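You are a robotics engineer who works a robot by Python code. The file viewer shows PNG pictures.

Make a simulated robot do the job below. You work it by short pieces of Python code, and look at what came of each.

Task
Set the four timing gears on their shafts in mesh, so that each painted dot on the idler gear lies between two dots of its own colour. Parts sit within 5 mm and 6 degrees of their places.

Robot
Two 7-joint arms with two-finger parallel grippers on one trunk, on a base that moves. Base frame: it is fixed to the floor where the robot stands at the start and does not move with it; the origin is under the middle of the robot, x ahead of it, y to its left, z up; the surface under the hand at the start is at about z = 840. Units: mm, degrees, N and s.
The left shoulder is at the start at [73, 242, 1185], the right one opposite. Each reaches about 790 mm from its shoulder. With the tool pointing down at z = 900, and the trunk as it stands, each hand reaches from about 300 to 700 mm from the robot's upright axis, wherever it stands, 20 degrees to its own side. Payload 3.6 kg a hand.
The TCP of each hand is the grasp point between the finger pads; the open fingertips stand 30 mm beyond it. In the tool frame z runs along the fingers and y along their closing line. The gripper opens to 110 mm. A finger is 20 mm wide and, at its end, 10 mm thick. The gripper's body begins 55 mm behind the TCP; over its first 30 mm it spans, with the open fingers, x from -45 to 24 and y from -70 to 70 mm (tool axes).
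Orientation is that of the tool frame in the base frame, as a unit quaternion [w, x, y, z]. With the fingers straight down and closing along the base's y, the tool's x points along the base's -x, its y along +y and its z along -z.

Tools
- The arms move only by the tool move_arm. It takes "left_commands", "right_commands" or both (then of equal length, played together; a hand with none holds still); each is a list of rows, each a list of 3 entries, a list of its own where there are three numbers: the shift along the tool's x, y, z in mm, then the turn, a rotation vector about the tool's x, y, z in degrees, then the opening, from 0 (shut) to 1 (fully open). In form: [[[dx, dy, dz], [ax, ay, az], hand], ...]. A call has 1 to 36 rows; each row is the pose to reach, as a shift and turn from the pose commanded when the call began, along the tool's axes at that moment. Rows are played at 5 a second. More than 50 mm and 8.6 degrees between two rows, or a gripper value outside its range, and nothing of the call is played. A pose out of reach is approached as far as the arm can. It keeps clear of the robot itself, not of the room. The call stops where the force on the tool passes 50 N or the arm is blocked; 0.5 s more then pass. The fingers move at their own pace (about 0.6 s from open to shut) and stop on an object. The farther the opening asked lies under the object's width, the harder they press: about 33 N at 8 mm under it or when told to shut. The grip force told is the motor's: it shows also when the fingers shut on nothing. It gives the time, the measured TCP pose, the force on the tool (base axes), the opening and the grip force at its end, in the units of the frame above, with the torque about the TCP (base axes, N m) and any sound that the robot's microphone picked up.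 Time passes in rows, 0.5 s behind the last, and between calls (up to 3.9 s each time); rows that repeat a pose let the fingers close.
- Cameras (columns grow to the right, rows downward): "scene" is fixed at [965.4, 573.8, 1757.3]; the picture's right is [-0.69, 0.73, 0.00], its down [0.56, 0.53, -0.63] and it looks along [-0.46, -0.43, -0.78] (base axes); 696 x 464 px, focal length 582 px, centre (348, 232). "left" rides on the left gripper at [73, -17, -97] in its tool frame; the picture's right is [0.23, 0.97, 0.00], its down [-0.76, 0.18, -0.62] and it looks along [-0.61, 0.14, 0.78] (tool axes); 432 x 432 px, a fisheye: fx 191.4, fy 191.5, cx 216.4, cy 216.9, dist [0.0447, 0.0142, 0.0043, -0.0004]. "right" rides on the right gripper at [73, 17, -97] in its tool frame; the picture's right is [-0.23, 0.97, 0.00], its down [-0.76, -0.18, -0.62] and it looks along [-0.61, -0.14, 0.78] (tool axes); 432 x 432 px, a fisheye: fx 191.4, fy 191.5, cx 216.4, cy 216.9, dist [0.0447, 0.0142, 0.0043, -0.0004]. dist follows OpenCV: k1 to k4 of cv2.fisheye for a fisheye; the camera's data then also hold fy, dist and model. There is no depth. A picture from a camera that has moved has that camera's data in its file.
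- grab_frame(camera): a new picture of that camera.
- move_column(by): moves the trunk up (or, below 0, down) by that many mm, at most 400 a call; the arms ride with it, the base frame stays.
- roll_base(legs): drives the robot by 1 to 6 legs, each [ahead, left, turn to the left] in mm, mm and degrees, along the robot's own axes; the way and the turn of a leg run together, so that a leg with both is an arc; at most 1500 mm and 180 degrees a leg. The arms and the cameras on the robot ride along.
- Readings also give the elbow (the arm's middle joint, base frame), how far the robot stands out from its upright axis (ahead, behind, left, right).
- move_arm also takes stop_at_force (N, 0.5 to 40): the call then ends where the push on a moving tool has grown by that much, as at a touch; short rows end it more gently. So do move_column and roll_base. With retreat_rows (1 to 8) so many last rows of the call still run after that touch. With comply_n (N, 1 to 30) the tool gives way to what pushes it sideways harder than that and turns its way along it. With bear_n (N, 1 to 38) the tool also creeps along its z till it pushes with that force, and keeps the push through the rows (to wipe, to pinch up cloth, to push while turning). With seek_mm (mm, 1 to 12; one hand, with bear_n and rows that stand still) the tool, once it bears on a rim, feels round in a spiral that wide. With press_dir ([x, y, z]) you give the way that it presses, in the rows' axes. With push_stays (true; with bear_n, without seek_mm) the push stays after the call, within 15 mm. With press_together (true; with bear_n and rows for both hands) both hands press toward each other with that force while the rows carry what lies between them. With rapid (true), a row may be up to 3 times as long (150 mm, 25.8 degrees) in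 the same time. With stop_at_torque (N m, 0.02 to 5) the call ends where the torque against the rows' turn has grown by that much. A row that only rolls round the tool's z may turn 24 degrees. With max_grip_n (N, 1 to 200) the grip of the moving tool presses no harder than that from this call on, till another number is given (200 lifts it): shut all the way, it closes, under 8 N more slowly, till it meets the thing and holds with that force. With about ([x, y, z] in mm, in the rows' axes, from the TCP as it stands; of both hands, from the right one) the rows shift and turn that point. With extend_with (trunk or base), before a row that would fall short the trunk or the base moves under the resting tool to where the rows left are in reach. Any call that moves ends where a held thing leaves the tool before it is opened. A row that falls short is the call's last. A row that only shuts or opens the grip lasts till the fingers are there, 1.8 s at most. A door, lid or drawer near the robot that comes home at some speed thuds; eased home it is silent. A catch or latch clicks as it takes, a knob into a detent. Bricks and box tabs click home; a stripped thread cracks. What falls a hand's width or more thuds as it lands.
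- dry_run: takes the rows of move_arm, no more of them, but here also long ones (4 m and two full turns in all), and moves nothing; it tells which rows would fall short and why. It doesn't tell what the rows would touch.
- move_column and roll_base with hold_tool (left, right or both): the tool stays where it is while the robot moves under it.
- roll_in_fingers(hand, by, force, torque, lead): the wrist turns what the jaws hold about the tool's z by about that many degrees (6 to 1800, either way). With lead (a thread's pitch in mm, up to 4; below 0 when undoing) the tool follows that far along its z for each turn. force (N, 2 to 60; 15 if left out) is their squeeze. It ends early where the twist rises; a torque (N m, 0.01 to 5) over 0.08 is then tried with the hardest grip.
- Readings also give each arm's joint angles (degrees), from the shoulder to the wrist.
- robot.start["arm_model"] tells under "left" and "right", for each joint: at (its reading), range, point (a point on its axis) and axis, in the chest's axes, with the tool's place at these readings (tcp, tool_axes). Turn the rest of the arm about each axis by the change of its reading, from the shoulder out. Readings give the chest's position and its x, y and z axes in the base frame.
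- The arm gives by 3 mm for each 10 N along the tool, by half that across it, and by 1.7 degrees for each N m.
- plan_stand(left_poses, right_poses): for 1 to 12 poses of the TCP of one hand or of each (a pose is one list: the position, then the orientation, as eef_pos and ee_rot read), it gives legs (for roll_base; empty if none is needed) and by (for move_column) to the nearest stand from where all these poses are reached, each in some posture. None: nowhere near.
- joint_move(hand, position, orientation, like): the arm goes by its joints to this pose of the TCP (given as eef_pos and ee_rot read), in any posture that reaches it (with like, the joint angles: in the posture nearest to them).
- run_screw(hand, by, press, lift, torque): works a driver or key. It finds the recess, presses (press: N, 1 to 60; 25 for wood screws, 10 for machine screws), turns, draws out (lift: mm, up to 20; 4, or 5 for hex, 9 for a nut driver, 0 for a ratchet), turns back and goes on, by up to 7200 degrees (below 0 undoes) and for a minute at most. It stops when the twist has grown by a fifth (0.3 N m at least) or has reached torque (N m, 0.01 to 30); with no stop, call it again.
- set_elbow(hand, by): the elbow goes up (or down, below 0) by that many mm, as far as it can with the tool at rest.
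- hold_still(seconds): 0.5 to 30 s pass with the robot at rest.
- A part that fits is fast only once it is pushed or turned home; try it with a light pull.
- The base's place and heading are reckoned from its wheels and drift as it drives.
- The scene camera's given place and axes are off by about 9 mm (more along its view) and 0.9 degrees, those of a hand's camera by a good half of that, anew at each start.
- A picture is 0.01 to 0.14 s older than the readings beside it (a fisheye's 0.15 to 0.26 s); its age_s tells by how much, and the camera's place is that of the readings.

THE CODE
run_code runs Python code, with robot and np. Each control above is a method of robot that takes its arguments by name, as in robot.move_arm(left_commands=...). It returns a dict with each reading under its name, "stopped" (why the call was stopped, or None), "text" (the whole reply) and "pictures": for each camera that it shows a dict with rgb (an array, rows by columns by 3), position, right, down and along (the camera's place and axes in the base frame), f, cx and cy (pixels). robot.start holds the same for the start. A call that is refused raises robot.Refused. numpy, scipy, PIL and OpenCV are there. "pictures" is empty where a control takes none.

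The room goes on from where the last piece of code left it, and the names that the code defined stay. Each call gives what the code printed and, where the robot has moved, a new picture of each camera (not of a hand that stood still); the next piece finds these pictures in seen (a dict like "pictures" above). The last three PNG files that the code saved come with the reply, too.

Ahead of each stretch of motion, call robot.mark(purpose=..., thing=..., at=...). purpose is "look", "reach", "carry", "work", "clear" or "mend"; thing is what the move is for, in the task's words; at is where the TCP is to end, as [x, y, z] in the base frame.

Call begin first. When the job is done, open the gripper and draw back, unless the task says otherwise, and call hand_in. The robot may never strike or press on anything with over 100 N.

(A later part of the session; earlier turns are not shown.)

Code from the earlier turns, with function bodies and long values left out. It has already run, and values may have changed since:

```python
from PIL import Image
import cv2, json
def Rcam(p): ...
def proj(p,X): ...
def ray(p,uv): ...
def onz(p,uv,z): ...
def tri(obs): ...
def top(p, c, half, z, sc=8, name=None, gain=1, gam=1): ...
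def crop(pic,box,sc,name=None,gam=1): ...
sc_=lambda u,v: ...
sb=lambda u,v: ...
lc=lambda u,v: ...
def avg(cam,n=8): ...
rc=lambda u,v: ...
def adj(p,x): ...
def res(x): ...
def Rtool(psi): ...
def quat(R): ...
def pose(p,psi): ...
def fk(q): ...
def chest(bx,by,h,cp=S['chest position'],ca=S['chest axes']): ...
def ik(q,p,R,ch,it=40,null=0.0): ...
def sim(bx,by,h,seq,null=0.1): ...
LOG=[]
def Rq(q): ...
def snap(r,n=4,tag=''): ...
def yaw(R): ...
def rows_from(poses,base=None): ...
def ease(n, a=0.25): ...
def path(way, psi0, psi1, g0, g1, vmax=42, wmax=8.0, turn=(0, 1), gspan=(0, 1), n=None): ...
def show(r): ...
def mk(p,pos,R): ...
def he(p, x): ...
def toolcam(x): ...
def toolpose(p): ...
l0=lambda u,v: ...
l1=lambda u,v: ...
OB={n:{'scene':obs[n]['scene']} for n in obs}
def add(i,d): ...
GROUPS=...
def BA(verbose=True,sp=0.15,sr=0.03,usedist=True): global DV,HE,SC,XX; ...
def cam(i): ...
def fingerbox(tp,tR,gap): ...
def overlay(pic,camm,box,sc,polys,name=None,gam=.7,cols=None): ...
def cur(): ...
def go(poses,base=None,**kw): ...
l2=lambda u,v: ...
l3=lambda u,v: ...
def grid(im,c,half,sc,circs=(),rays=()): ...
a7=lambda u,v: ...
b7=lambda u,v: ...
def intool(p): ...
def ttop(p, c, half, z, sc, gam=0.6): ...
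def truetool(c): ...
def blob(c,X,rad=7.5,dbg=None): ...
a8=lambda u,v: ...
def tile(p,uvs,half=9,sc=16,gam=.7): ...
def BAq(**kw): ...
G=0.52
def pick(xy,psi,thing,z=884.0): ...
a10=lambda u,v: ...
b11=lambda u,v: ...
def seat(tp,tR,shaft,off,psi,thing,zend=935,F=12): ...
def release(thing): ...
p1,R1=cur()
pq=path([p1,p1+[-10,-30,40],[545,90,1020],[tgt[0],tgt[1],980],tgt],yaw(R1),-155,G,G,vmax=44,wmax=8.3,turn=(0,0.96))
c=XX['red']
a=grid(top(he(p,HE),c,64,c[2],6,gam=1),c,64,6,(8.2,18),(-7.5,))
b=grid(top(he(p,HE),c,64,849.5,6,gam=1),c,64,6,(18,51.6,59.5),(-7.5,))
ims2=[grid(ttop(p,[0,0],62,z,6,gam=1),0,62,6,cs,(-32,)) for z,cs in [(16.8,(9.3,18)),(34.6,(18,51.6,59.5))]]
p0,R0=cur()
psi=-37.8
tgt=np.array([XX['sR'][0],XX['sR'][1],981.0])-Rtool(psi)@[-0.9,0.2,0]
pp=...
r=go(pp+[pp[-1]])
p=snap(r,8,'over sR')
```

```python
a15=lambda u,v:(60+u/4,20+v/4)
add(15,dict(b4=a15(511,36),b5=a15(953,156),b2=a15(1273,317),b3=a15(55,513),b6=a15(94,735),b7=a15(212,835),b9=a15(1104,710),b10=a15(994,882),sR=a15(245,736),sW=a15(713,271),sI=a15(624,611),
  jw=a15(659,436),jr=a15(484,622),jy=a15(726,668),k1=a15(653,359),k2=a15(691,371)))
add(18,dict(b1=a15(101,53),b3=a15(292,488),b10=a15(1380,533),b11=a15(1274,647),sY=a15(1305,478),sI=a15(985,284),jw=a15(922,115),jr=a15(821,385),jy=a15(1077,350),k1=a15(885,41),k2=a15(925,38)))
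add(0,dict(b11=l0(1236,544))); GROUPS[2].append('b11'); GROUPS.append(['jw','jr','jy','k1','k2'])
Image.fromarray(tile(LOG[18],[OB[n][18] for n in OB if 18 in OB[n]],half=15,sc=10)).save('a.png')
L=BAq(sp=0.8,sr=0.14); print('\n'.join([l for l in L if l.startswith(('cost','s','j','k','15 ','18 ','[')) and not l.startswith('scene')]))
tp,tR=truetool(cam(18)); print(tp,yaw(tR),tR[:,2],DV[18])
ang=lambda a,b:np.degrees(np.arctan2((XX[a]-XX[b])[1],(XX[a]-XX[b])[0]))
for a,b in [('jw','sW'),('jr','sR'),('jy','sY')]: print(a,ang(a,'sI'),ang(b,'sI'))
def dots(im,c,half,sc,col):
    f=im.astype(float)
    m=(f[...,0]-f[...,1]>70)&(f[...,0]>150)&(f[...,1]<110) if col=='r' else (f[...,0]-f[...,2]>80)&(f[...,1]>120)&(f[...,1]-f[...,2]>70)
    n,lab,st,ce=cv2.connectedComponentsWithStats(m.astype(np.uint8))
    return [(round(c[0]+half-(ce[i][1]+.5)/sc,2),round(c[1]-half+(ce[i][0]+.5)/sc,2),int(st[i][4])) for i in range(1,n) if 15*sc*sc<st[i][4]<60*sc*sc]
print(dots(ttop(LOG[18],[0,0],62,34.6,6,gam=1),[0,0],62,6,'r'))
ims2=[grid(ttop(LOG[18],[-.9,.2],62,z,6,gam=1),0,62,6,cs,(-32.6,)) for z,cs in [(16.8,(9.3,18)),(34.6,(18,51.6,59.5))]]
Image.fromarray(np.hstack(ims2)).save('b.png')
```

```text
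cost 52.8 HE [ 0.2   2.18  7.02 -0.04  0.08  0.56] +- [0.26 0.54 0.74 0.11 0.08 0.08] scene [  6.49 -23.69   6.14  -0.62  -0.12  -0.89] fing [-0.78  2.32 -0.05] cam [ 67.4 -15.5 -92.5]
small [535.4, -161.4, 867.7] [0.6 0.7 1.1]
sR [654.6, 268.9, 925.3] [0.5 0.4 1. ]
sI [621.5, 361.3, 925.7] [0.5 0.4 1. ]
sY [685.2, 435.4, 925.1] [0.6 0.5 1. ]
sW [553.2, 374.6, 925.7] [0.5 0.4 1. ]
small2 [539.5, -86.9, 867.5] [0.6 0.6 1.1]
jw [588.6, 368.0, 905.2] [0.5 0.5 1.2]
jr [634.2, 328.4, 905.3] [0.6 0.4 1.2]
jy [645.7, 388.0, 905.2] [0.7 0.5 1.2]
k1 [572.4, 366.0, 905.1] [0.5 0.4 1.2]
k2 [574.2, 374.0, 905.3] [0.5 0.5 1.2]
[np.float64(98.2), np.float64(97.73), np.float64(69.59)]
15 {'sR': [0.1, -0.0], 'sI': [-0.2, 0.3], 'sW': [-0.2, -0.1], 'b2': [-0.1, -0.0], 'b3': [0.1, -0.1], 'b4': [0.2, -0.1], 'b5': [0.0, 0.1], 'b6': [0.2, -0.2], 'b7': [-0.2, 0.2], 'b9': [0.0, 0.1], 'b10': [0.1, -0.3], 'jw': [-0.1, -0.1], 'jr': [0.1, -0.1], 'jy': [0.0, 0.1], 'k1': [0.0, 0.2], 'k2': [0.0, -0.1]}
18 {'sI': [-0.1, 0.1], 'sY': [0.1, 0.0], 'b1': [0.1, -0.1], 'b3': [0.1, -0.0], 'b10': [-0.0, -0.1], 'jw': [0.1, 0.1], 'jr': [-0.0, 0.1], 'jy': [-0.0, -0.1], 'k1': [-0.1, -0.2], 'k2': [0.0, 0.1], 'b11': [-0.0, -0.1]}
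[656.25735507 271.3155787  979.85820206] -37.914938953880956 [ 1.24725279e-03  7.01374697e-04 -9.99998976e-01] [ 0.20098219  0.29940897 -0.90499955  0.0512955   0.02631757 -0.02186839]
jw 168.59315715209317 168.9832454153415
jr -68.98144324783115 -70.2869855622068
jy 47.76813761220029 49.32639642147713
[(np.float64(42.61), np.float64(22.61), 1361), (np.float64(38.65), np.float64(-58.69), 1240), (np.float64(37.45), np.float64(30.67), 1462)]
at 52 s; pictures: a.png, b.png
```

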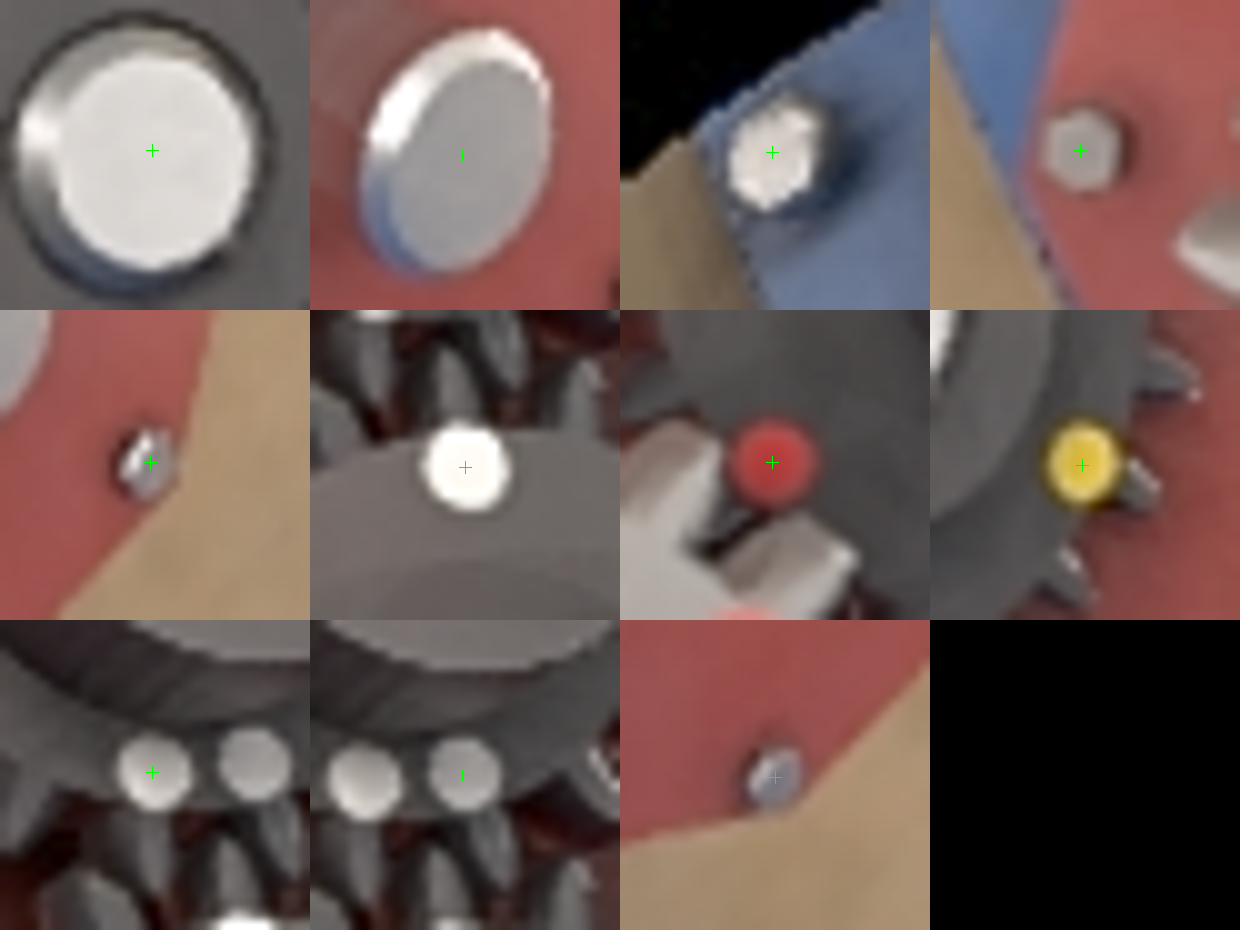

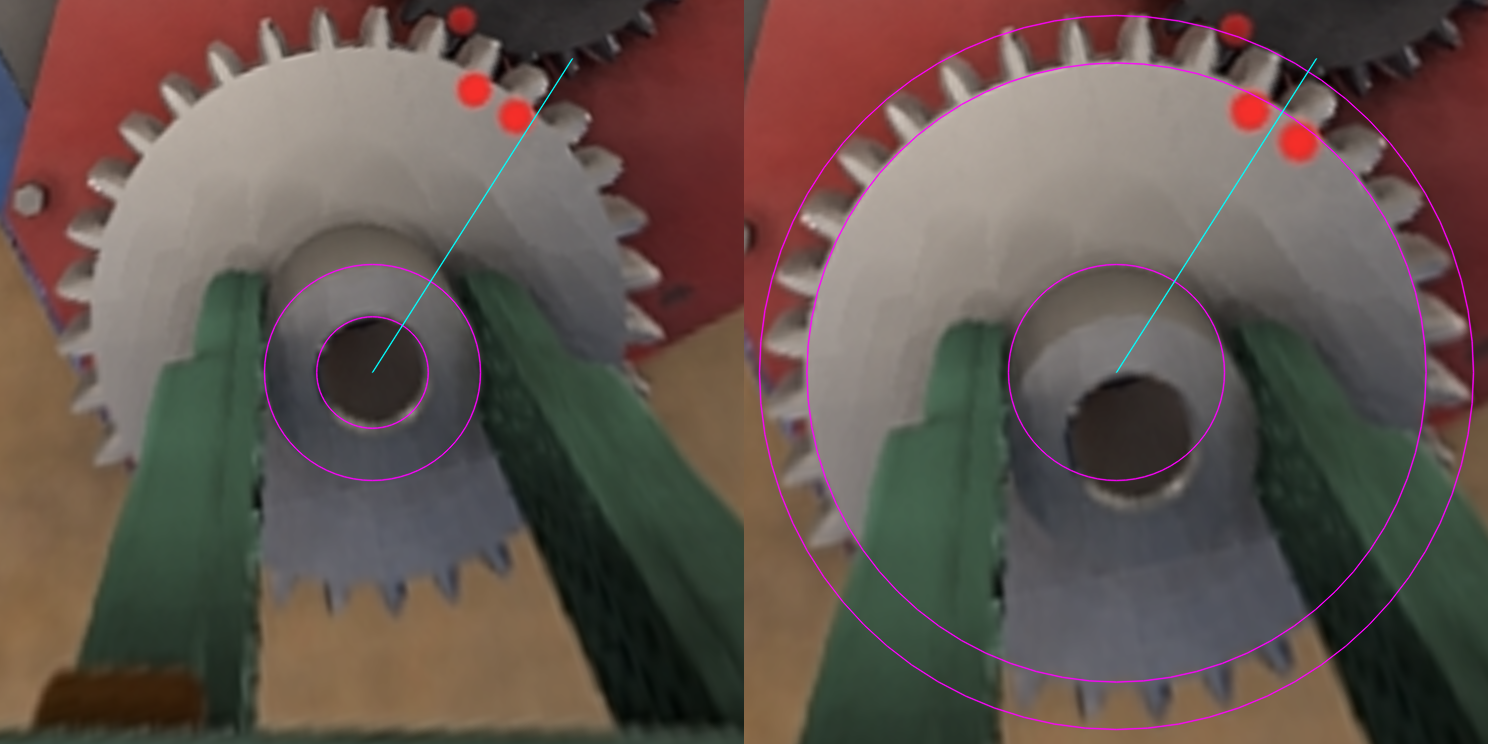

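```python
def seat(tp,tR,shaft,off,psi,thing,zend=935,F=12):
    xy=shaft[:2]-(Rtool(psi)@[off[0],off[1],0])[:2]
    robot.mark(purpose="carry",thing=thing,at=[round(xy[0],1),round(xy[1],1),zend+4])
    zs=[tp[2]-2]+list(np.arange(tp[2]-5.5,zend,-5.0))+[zend]
    pp=[(np.r_[xy,z],Rtool(psi),0) for z in zs]
    r=go(pp,base=(tp,tR),stop_at_force=F)
    return snap(r,8,thing+' down')
p=seat(tp,tR,XX['sR'],(-0.9,0.1),-37.2,"timing gear with red dots",F=14)
crop(p,(130,20,390,260),5,'a.png',0.7);
```

```text
stopped None t 53.9 pos [654.2, 268.6, 939.3] yaw -37.56 zax [ 4.4e-03  6.0e-04 -1.0e+00] F [4.9, 3.4, 2.1] T [0.1, 0.04, -0.04] gap 35.8 grip 33.5 q [100.8, 96.5, -99.9, 106.5, 117.6, -98.7, 33.4]
cam-derived [653.92 269.52 940.39] -37.42 [ 1.2e-03 -2.0e-04 -1.0e+00] []
19 cam in tool [ 73.84 -16.46 -97.89] sd 3.82
at 54 s; pictures: scene, left, a.png
```

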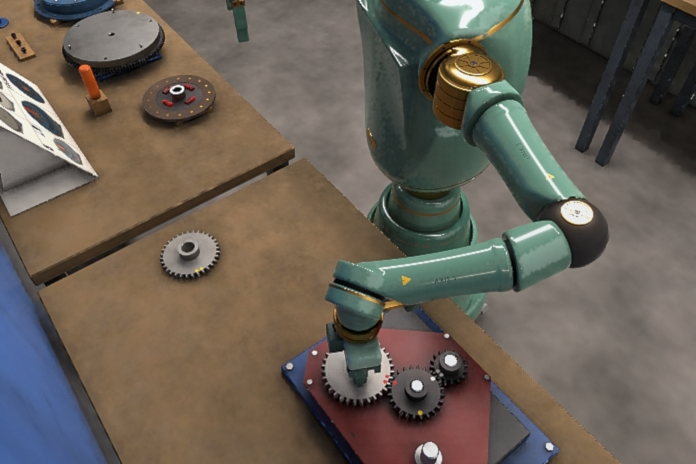

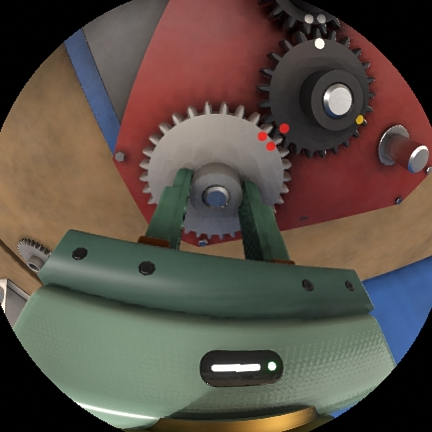

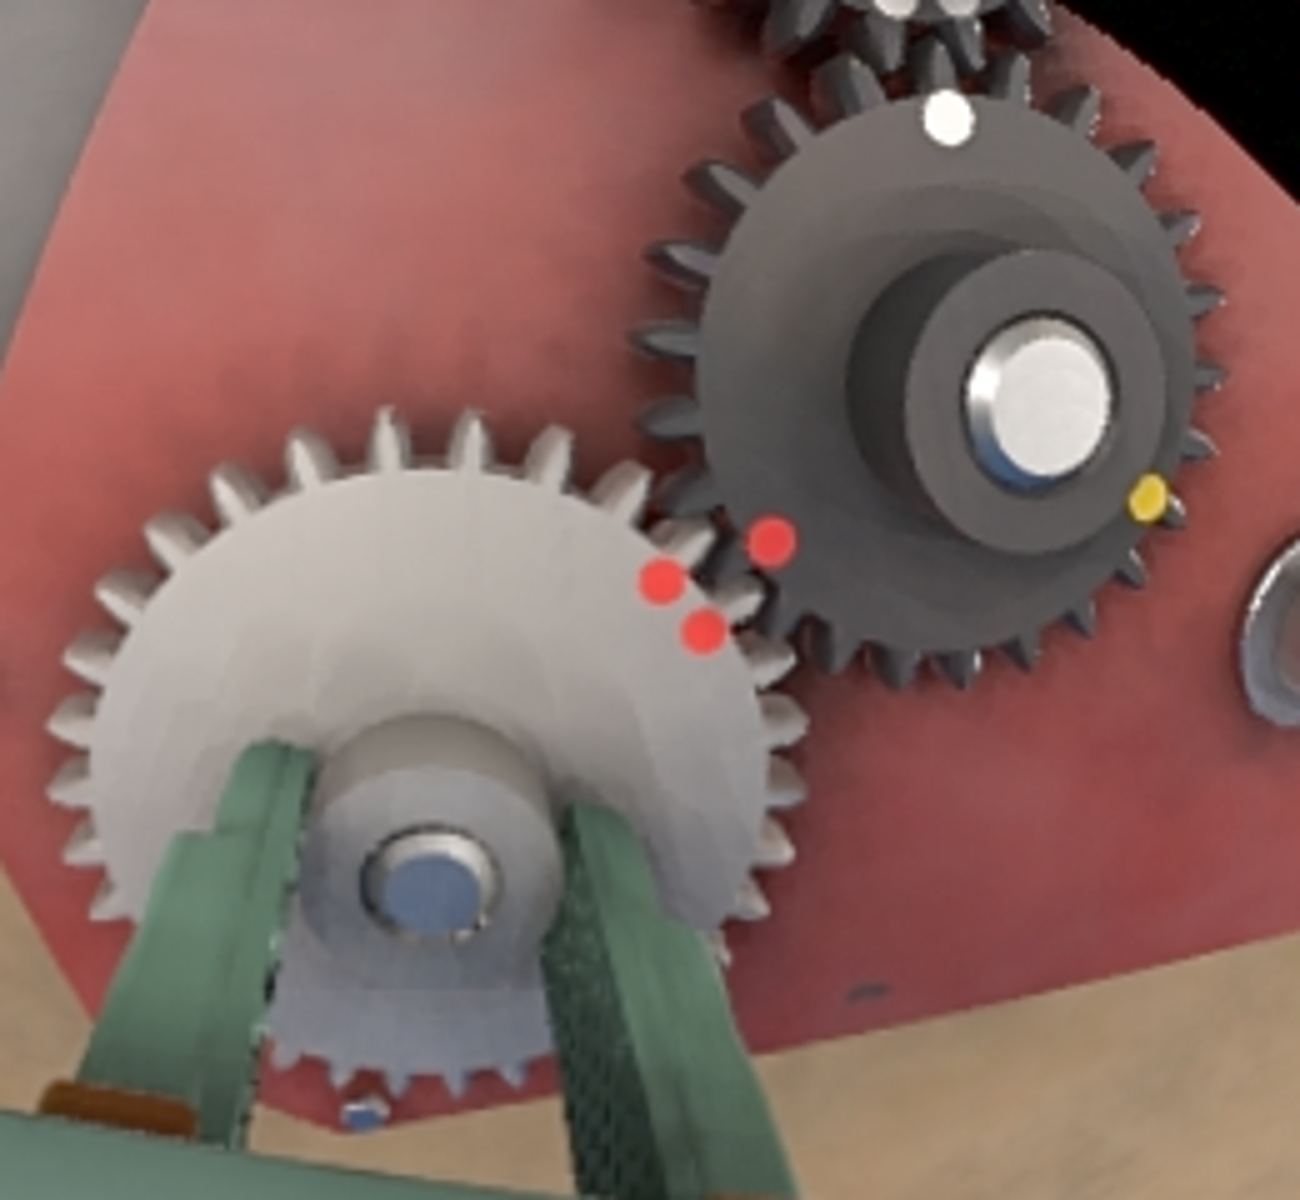

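```python
p=release("timing gear with red dots")
crop(p,(60,0,420,280),4,'a.png',0.7)
p1,R1=cur()
tgt=np.array([XX['yel'][0],XX['yel'][1],911.0])
robot.mark(purpose="reach",thing="timing gear with yellow dots",at=tgt.round(1).tolist())
pq=path([p1,p1+[0,-40,30],[670,-120,1010],[tgt[0],tgt[1],975],tgt],yaw(R1),-120,G,G,vmax=44,wmax=8.3,turn=(0,0.96))
print(len(pq),robot.dry_run(left_commands=rows_from(pq))['text'])
r=go(pq+[pq[-1]])
p=snap(r,8,'above yel')
c=XX['yel']
a=grid(top(he(p,HE),c,64,c[2],6,gam=1),c,64,6,(13,19),(72.5,)); b=grid(top(he(p,HE),c,64,849.8,6,gam=1),c,64,6,(19,51.6,59.5),(72.5,))
Image.fromarray(np.hstack([a,b])).save('b.png')
```

```text
stopped None t 56.7 pos [654.4, 269.0, 976.3] yaw -37.45 zax [-0.0025 -0.0013 -1.    ] F [0.1, 0.2, -0.2] T [0.02, -0.03, 0.02] gap 56.7 grip 0.0 q [101.7, 97.0, -94.1, 107.2, 123.8, -107.8, 37.5]
cam-derived [654.14 268.85 977.41] -37.39 [-9.0e-04 -2.4e-03 -1.0e+00] []
20 cam in tool [ 73.59 -17.47 -97.56] sd 4.19
14 every row is in reach
stopped None t 59.8 pos [672.1, -162.8, 908.7] yaw -120.0 zax [-0.0037  0.0025 -1.    ] F [0.7, -0.3, -0.7] T [0.02, 0.02, -0.01] gap 56.7 grip 0.0 q [88.8, 25.6, -86.6, 70.0, 114.6, -104.1, -12.6]
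cam-derived [ 671.23 -164.74  908.86] -119.92 [-0.0045  0.0033 -1.    ] []
21 cam in tool [ 71.12 -16.88 -96.81] sd 4.08
at 60 s; pictures: scene, left, a.png, b.png
```

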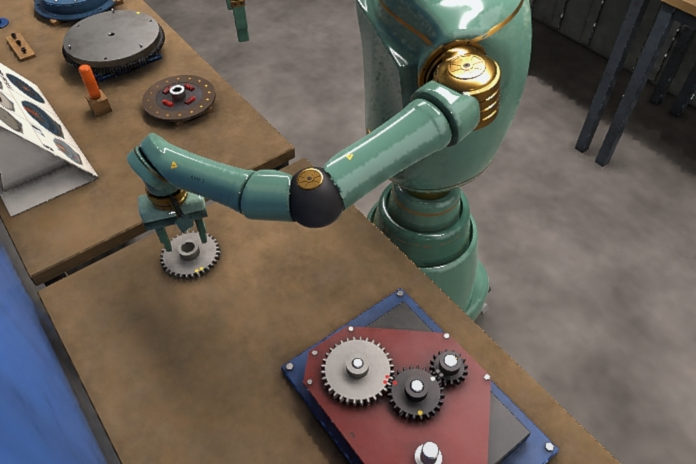

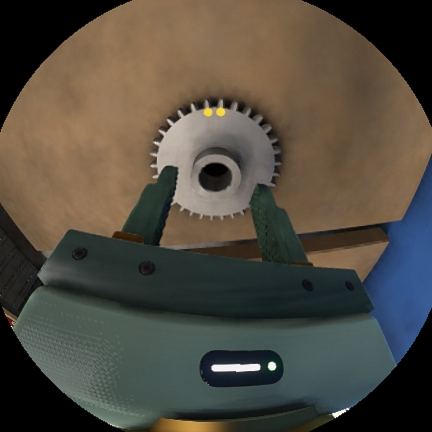

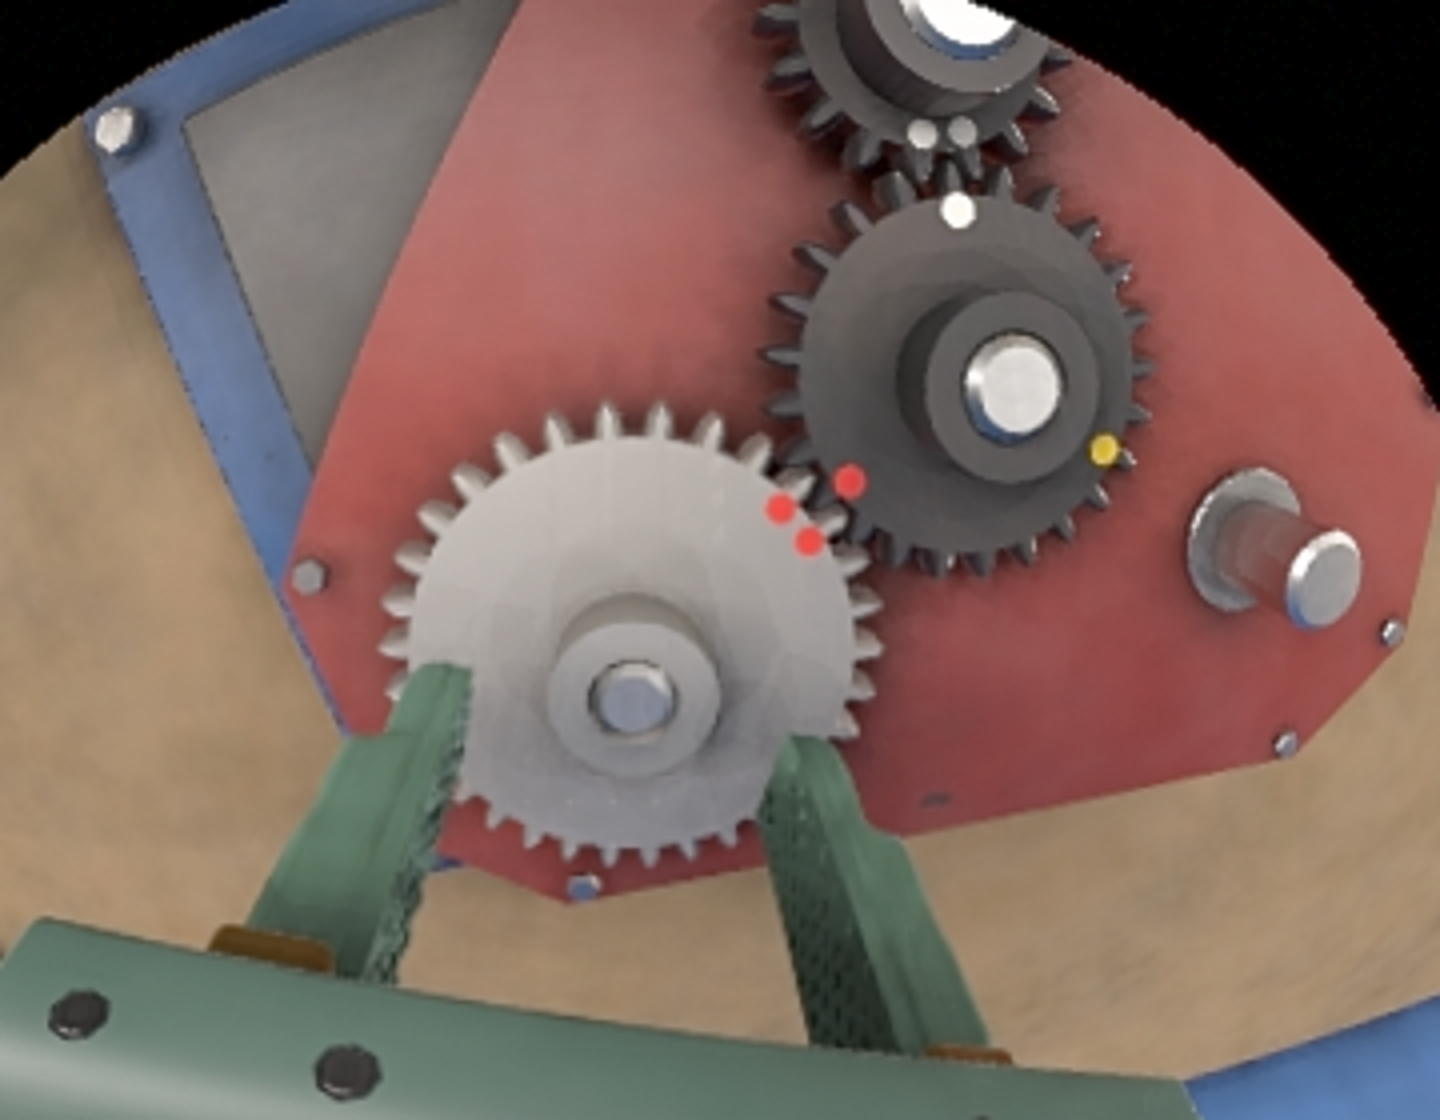

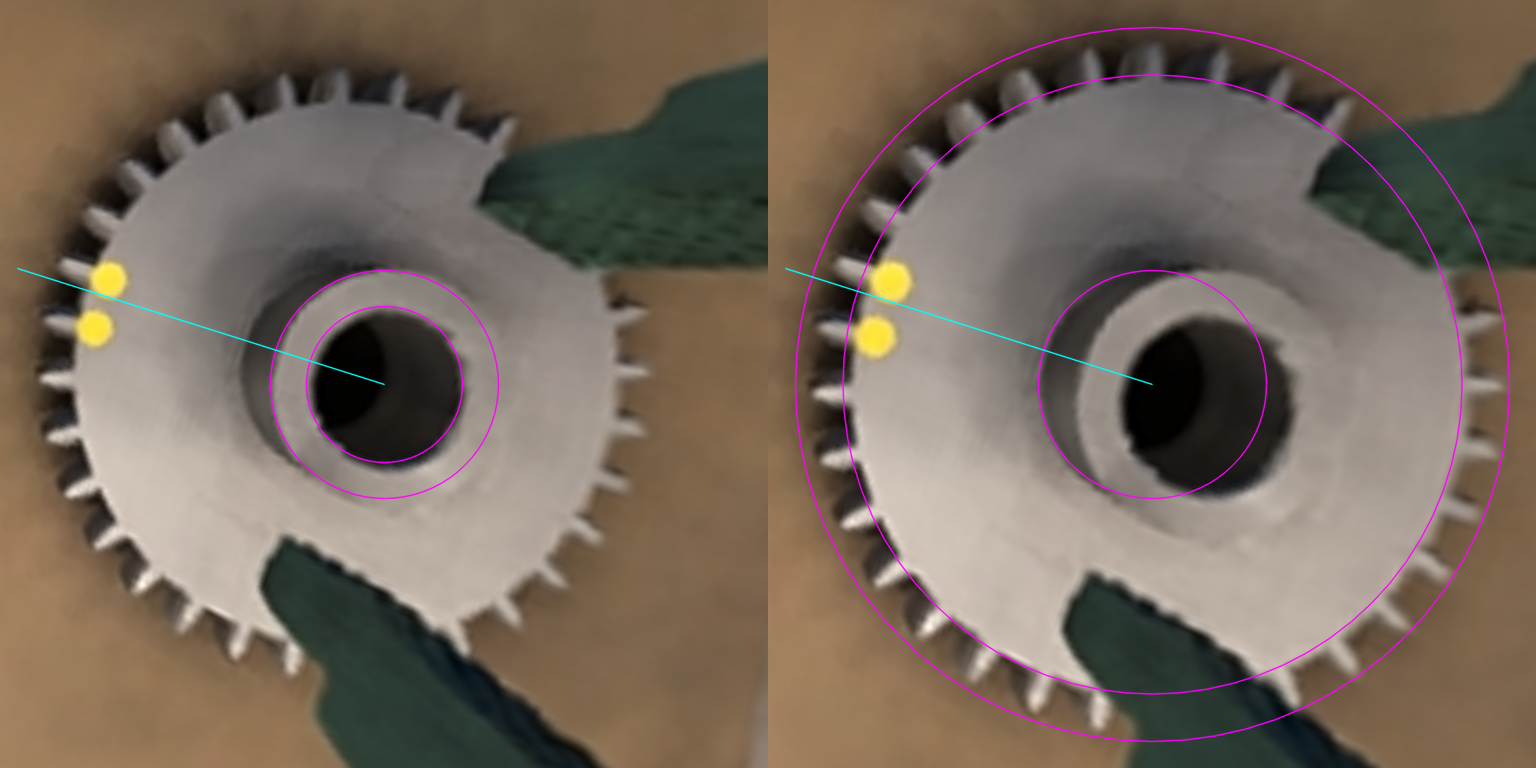

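```python
p=pick(XX['yel'][:2]+[-0.7,-0.8],-120,"timing gear with yellow dots")
print(dots(ttop(p,[0,0],62,34.6,6,gam=1),[0,0],62,6,'y'))
ims2=[grid(ttop(p,[0,0],62,z,6,gam=1),0,62,6,cs,(14,)) for z,cs in [(16.8,(13,19)),(34.6,(19,51.6,59.5))]]
Image.fromarray(np.hstack(ims2)).save('a.png')
```

```text
stopped None t 61.3 pos [672.4, -161.5, 883.6] yaw -120.0 zax [-7.0e-04 -2.7e-03 -1.0e+00] F [0.2, 0.2, 0.5] T [-0.02, 0.0, 0.0] gap 56.7 grip 0.0 q [86.1, 25.6, -86.4, 69.4, 111.0, -100.9, -14.3]
cam-derived [ 672.76 -162.15  883.92] -119.92 [ 0.0011 -0.0019 -1.    ] []
stopped None t 62.2 pos [672.6, -161.7, 883.9] yaw -120.0 zax [-7.0e-04 -2.7e-03 -1.0e+00] F [-0.5, 1.0, 1.7] T [-0.03, 0.0, 0.0] gap 38.7 grip 32.8 q [86.1, 25.5, -86.4, 69.2, 111.0, -101.0, -14.4]
cam-derived [ 673.   -162.3   884.19] -119.95 [ 8.0e-04 -1.5e-03 -1.0e+00] []
22 cam in tool [ 72.79 -16.59 -97.01] sd 2.64
[(np.float64(46.71), np.float64(-6.64), 1323), (np.float64(44.38), np.float64(-15.98), 1340)]
at 62 s; pictures: scene, left, a.png
```

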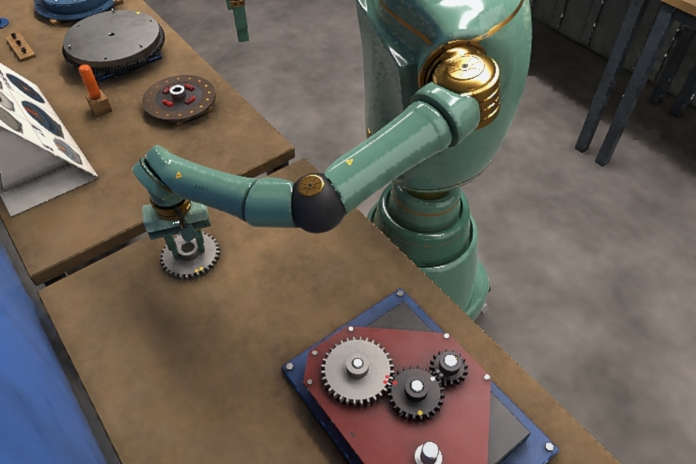

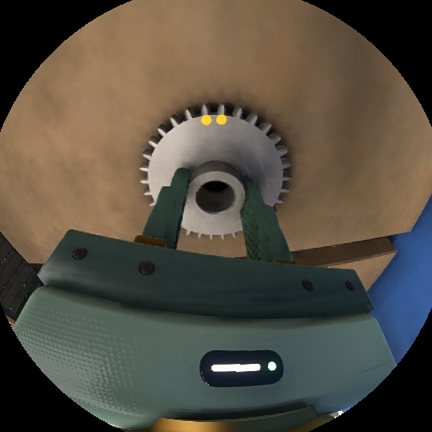

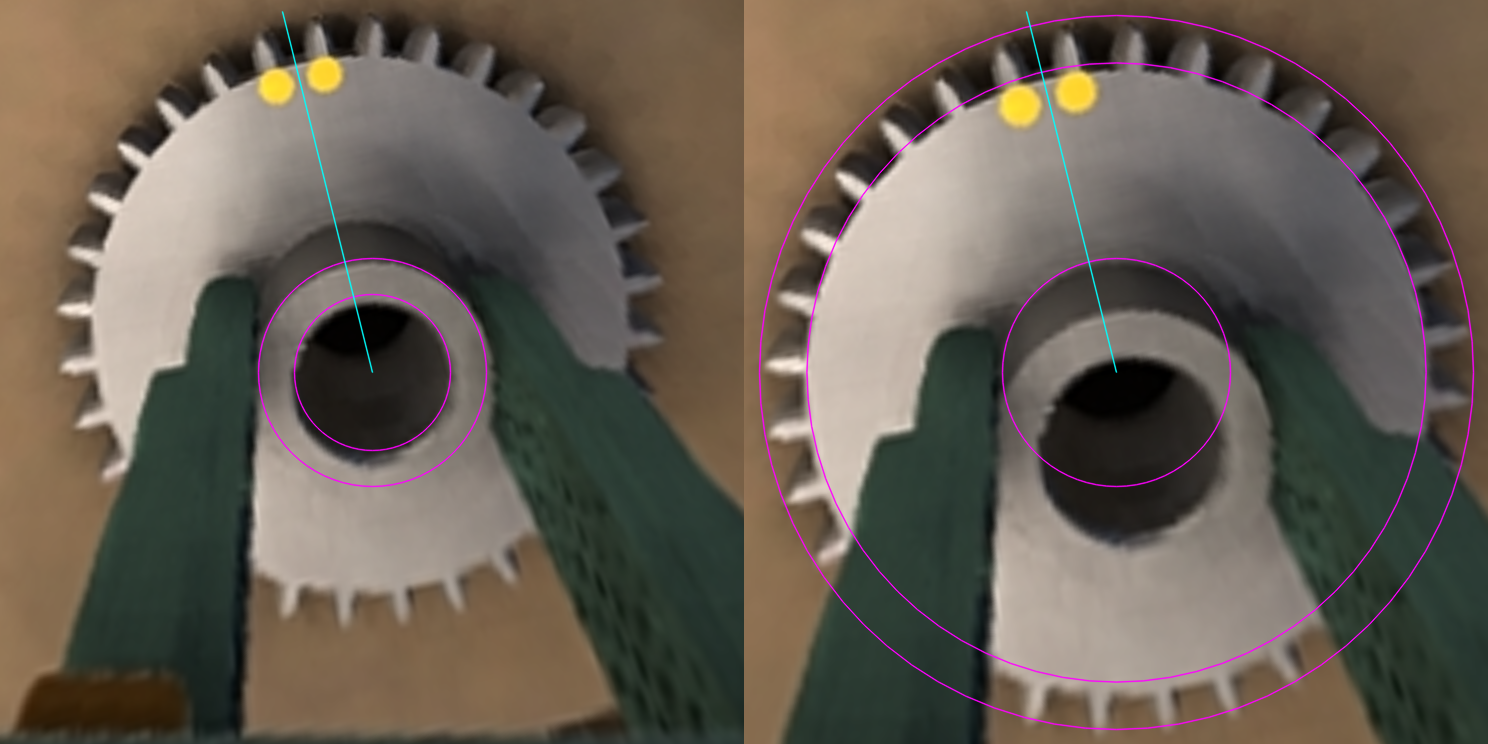

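```python
p0,R0=cur()
psi=35.8
tgt=np.array([XX['sY'][0],XX['sY'][1],981.0])-Rtool(psi)@[-1.5,0,0]
robot.mark(purpose="carry",thing="timing gear with yellow dots",at=tgt.round(1).tolist())
pp=path([p0,p0+[0,0,130],[670,100,1025],[tgt[0],tgt[1]-10,1030],tgt],yaw(R0),psi,0,0,vmax=44,wmax=8.3,turn=(0.03,0.98))
dr=robot.dry_run(left_commands=rows_from(pp))['text']
print(len(pp),[x[0].round().tolist() for x in pp[::2]],dr)
if 'every row is in reach' in dr:
    r=go(pp+[pp[-1]])
    p=snap(r,8,'over sY')
    crop(p,(40,0,400,280),4,'a.png',0.7)
```

```text
25 [[673.0, -162.0, 887.0], [673.0, -157.0, 913.0], [673.0, -123.0, 953.0], [673.0, -64.0, 981.0], [674.0, -0.0, 997.0], [674.0, 65.0, 1007.0], [676.0, 130.0, 1013.0], [677.0, 196.0, 1016.0], [679.0, 262.0, 1016.0], [680.0, 328.0, 1012.0], [682.0, 390.0, 1004.0], [684.0, 427.0, 991.0], [684.0, 435.0, 981.0]] every row is in reach
stopped None t 68.1 pos [684.0, 434.9, 980.3] yaw 35.75 zax [ 0.0025 -0.0013 -1.    ] F [0.2, -1.0, -8.6] T [-0.01, 0.01, -0.04] gap 38.4 grip 33.0 q [103.9, 102.1, -92.8, 79.4, 125.0, -111.3, 79.6]
cam-derived [683.28 434.98 981.71] 35.7 [ 0.0024 -0.0019 -1.    ] []
23 cam in tool [ 73.81 -16.52 -98.05] sd 2.92
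at 68 s; pictures: scene, left, a.png
```

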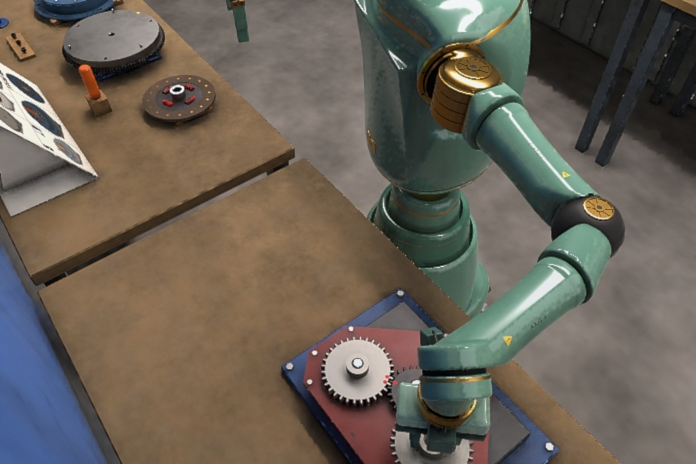

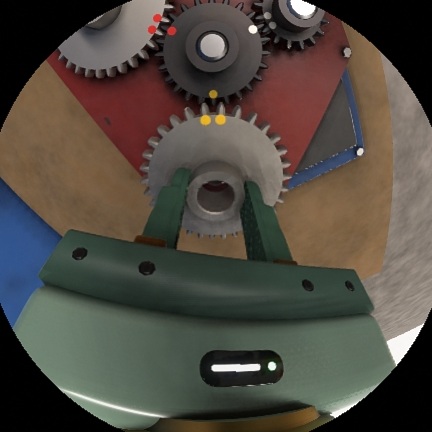

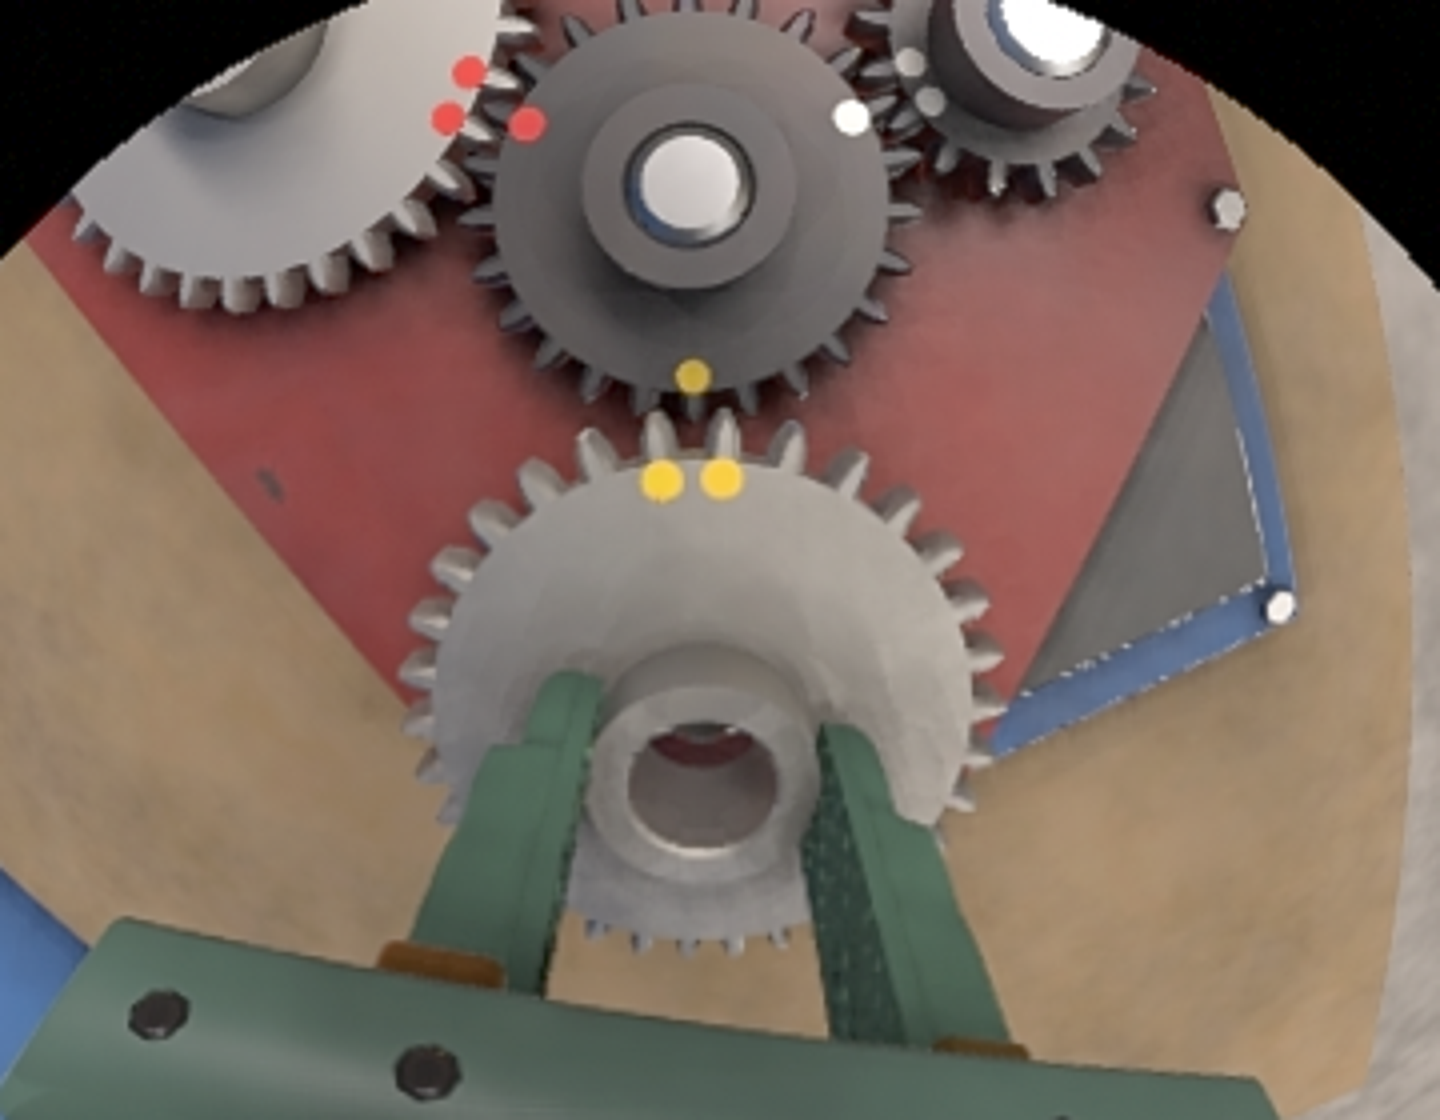

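```python
a20=lambda u,v:(60+u/4,v/4); a23=lambda u,v:(40+u/4,v/4)
add(20,dict(b1=a20(116,130),b3=a20(309,578),b7=a20(584,888),b10=a20(1393,633),b11=a20(1286,744),sY=a20(1327,578),sI=a20(1020,382),sR=a20(633,702),jw=a20(958,210),jr=a20(849,482),jy=a20(1104,450),k1=a20(923,134),k2=a20(961,132),m1=a20(781,509),m2=a20(809,542)))
add(23,dict(b5=a23(1229,209),b2=a23(1280,607),sI=a23(690,181),jw=a23(851,117),jr=a23(527,124),jy=a23(693,377),k1=a23(910,63),k2=a23(930,101),m1=a23(469,72),m2=a23(448,119)))
GROUPS[-1]+=['m1','m2']
L=BAq(sp=0.8,sr=0.14); print('\n'.join([l for l in L if l.startswith(('cost','s','j','k','m','20 ','23 ','[')) and not l.startswith('scene')]))
tp,tR=truetool(cam(23)); print(tp,yaw(tR),tR[:,2],DV[23])
XX['jc']=(XX['jw']+XX['jr']+XX['jy'])/3; print(XX['jc'])
for a,b in [('jw','sW'),('jr','sR'),('jy','sY')]: print(a,ang(a,'jc'),ang(b,'sI'))
print(dots(ttop(LOG[23],[0,0],62,34.6,6,gam=1),[0,0],62,6,'y'))
ims2=[grid(ttop(LOG[23],[-1.5,0],62,z,6,gam=1),0,62,6,cs,(13.5,)) for z,cs in [(16.8,(13,19.5)),(34.6,(19.5,51.6,59.5))]]
Image.fromarray(np.hstack(ims2)).save('b.png')
print('gear',tp+tR@[-1.5,0,45],XX['sY'])
```

```text
cost 70.3 HE [ 0.15  2.15  7.01 -0.05  0.09  0.55] +- [0.25 0.53 0.73 0.1  0.08 0.08] scene [  5.86 -23.03   6.17  -0.64  -0.14  -0.85] fing [-0.78  2.32 -0.04] cam [ 67.4 -15.6 -92.5]
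small [535.5, -161.4, 867.9] [0.6 0.7 1.1]
sR [654.6, 269.0, 925.6] [0.5 0.4 1. ]
sI [621.5, 361.5, 926.1] [0.5 0.4 1. ]
sY [684.9, 435.7, 925.3] [0.6 0.5 1. ]
sW [553.1, 374.7, 926.0] [0.4 0.4 1. ]
small2 [539.6, -86.9, 867.7] [0.6 0.6 1.1]
jw [588.3, 367.9, 906.3] [0.5 0.4 1.1]
jr [633.9, 328.4, 906.2] [0.5 0.4 1.1]
jy [645.4, 387.9, 906.1] [0.5 0.4 1.1]
k1 [572.3, 366.1, 906.1] [0.5 0.4 1.1]
k2 [574.0, 374.0, 906.1] [0.5 0.4 1.1]
m1 [634.2, 312.6, 906.2] [0.5 0.4 1.1]
m2 [643.4, 316.0, 906.0] [0.5 0.4 1.1]
[np.float64(98.26), np.float64(97.62), np.float64(69.57)]
20 {'sR': [0.1, 0.0], 'sI': [-0.3, 0.7], 'sY': [-0.1, 0.4], 'b1': [0.1, -0.1], 'b3': [0.0, -0.3], 'b7': [-0.2, -0.0], 'b10': [0.2, -0.2], 'jw': [-0.1, 0.0], 'jr': [0.1, -0.1], 'jy': [0.0, -0.1], 'k1': [-0.3, -0.1], 'k2': [0.1, 0.0], 'b11': [0.2, 0.0], 'm1': [-0.0, -0.0], 'm2': [0.1, -0.0]}
23 {'sI': [0.8, -0.2], 'b2': [-0.0, 0.1], 'b5': [0.1, 0.0], 'jw': [-0.1, 0.1], 'jr': [0.0, 0.0], 'jy': [0.0, 0.0], 'k1': [-0.1, 0.0], 'k2': [-0.4, -0.0], 'm1': [0.0, 0.0], 'm2': [-0.1, -0.1]}
[684.41124829 435.03524154 981.06322445] 35.7033479921204 [ 0.00548845 -0.00159152 -0.99998367] [ 8.37256525e-01  2.61361778e-02 -8.20094629e-01  1.57507628e-02
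 -1.75473791e-01  5.08728843e-04]
[622.55659749 361.41227493 906.18679005]
jw 169.1830551629097 169.0781179809465
jr -70.9964503224858 -70.30363586003553
jy 49.159543489167 49.4483472487539
[(np.float64(46.58), np.float64(-7.28), 1254), (np.float64(44.15), np.float64(-16.55), 1263)]
gear [685.8762951  435.8390008  936.06925142] [684.91752681 435.65877939 925.34095271]
at 68 s; pictures: b.png
```

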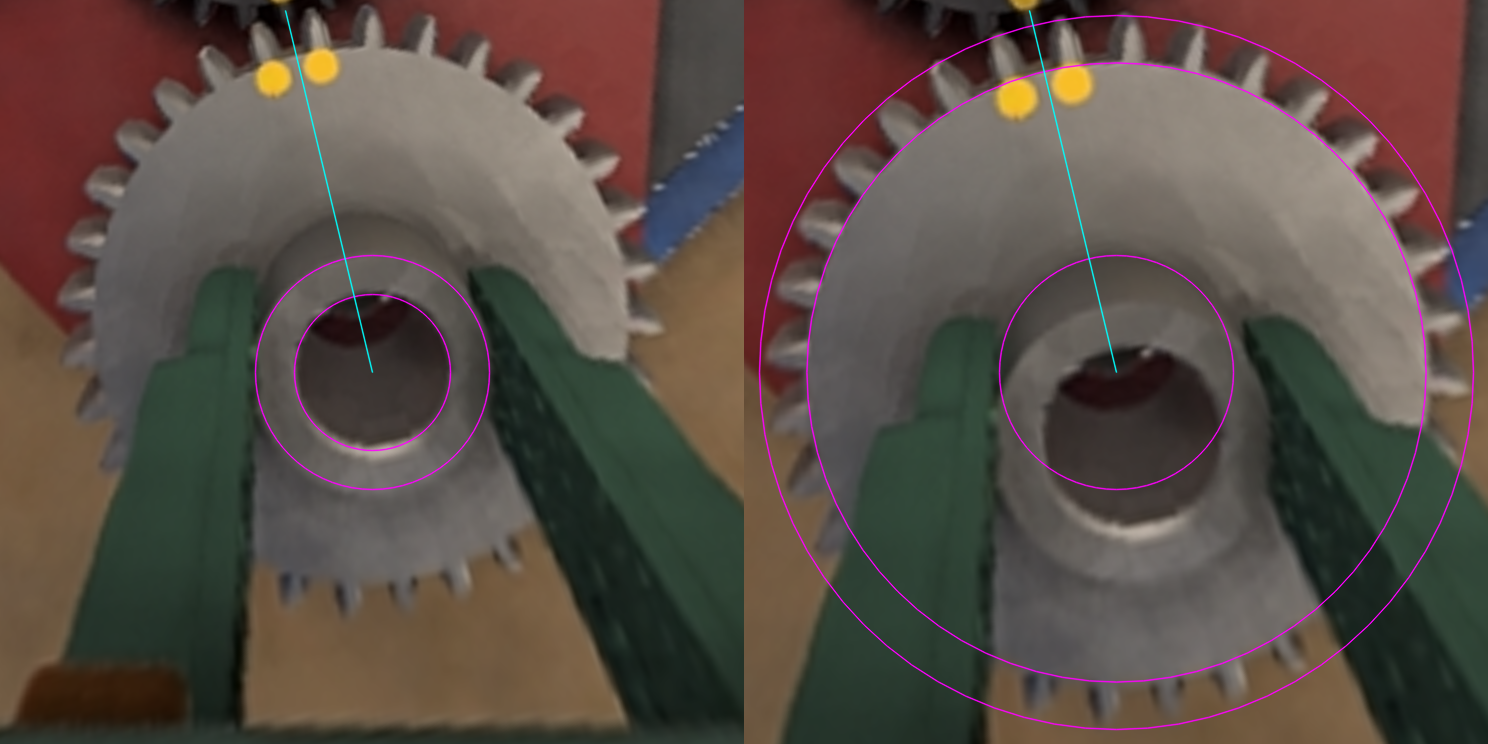

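```python
p=seat(tp,tR,np.array([685.7,435.8]),(-1.6,-0.4),35.7,"timing gear with yellow dots",F=14)
crop(p,(90,0,350,260),5,'a.png',0.7);
```

```text
stopped stopped in row 11 (left hand): the force on the tool changed by as much as was asked; the commanded pose now lies on the row's line, as far along as the tool got t 71.0 pos [684.1, 435.5, 940.1] yaw 35.64 zax [ 0.0013  0.0025 -1.    ] F [1.8, 1.2, -6.2] T [0.04, -0.03, 0.0] gap 38.4 grip 32.2 q [101.0, 101.4, -98.3, 78.6, 121.8, -100.3, 74.2]
cam-derived [684.54 436.03 939.9 ] 35.8 [-2.0e-04  1.9e-03 -1.0e+00] ["stopped in row 11 (left hand): the force on the tool changed by as much as was asked; the commanded pose now lies on the row's line, as far along as the tool got"]
24 cam in tool [ 72.44 -17.16 -96.5 ] sd 4.22
at 71 s; pictures: scene, left, a.png
```

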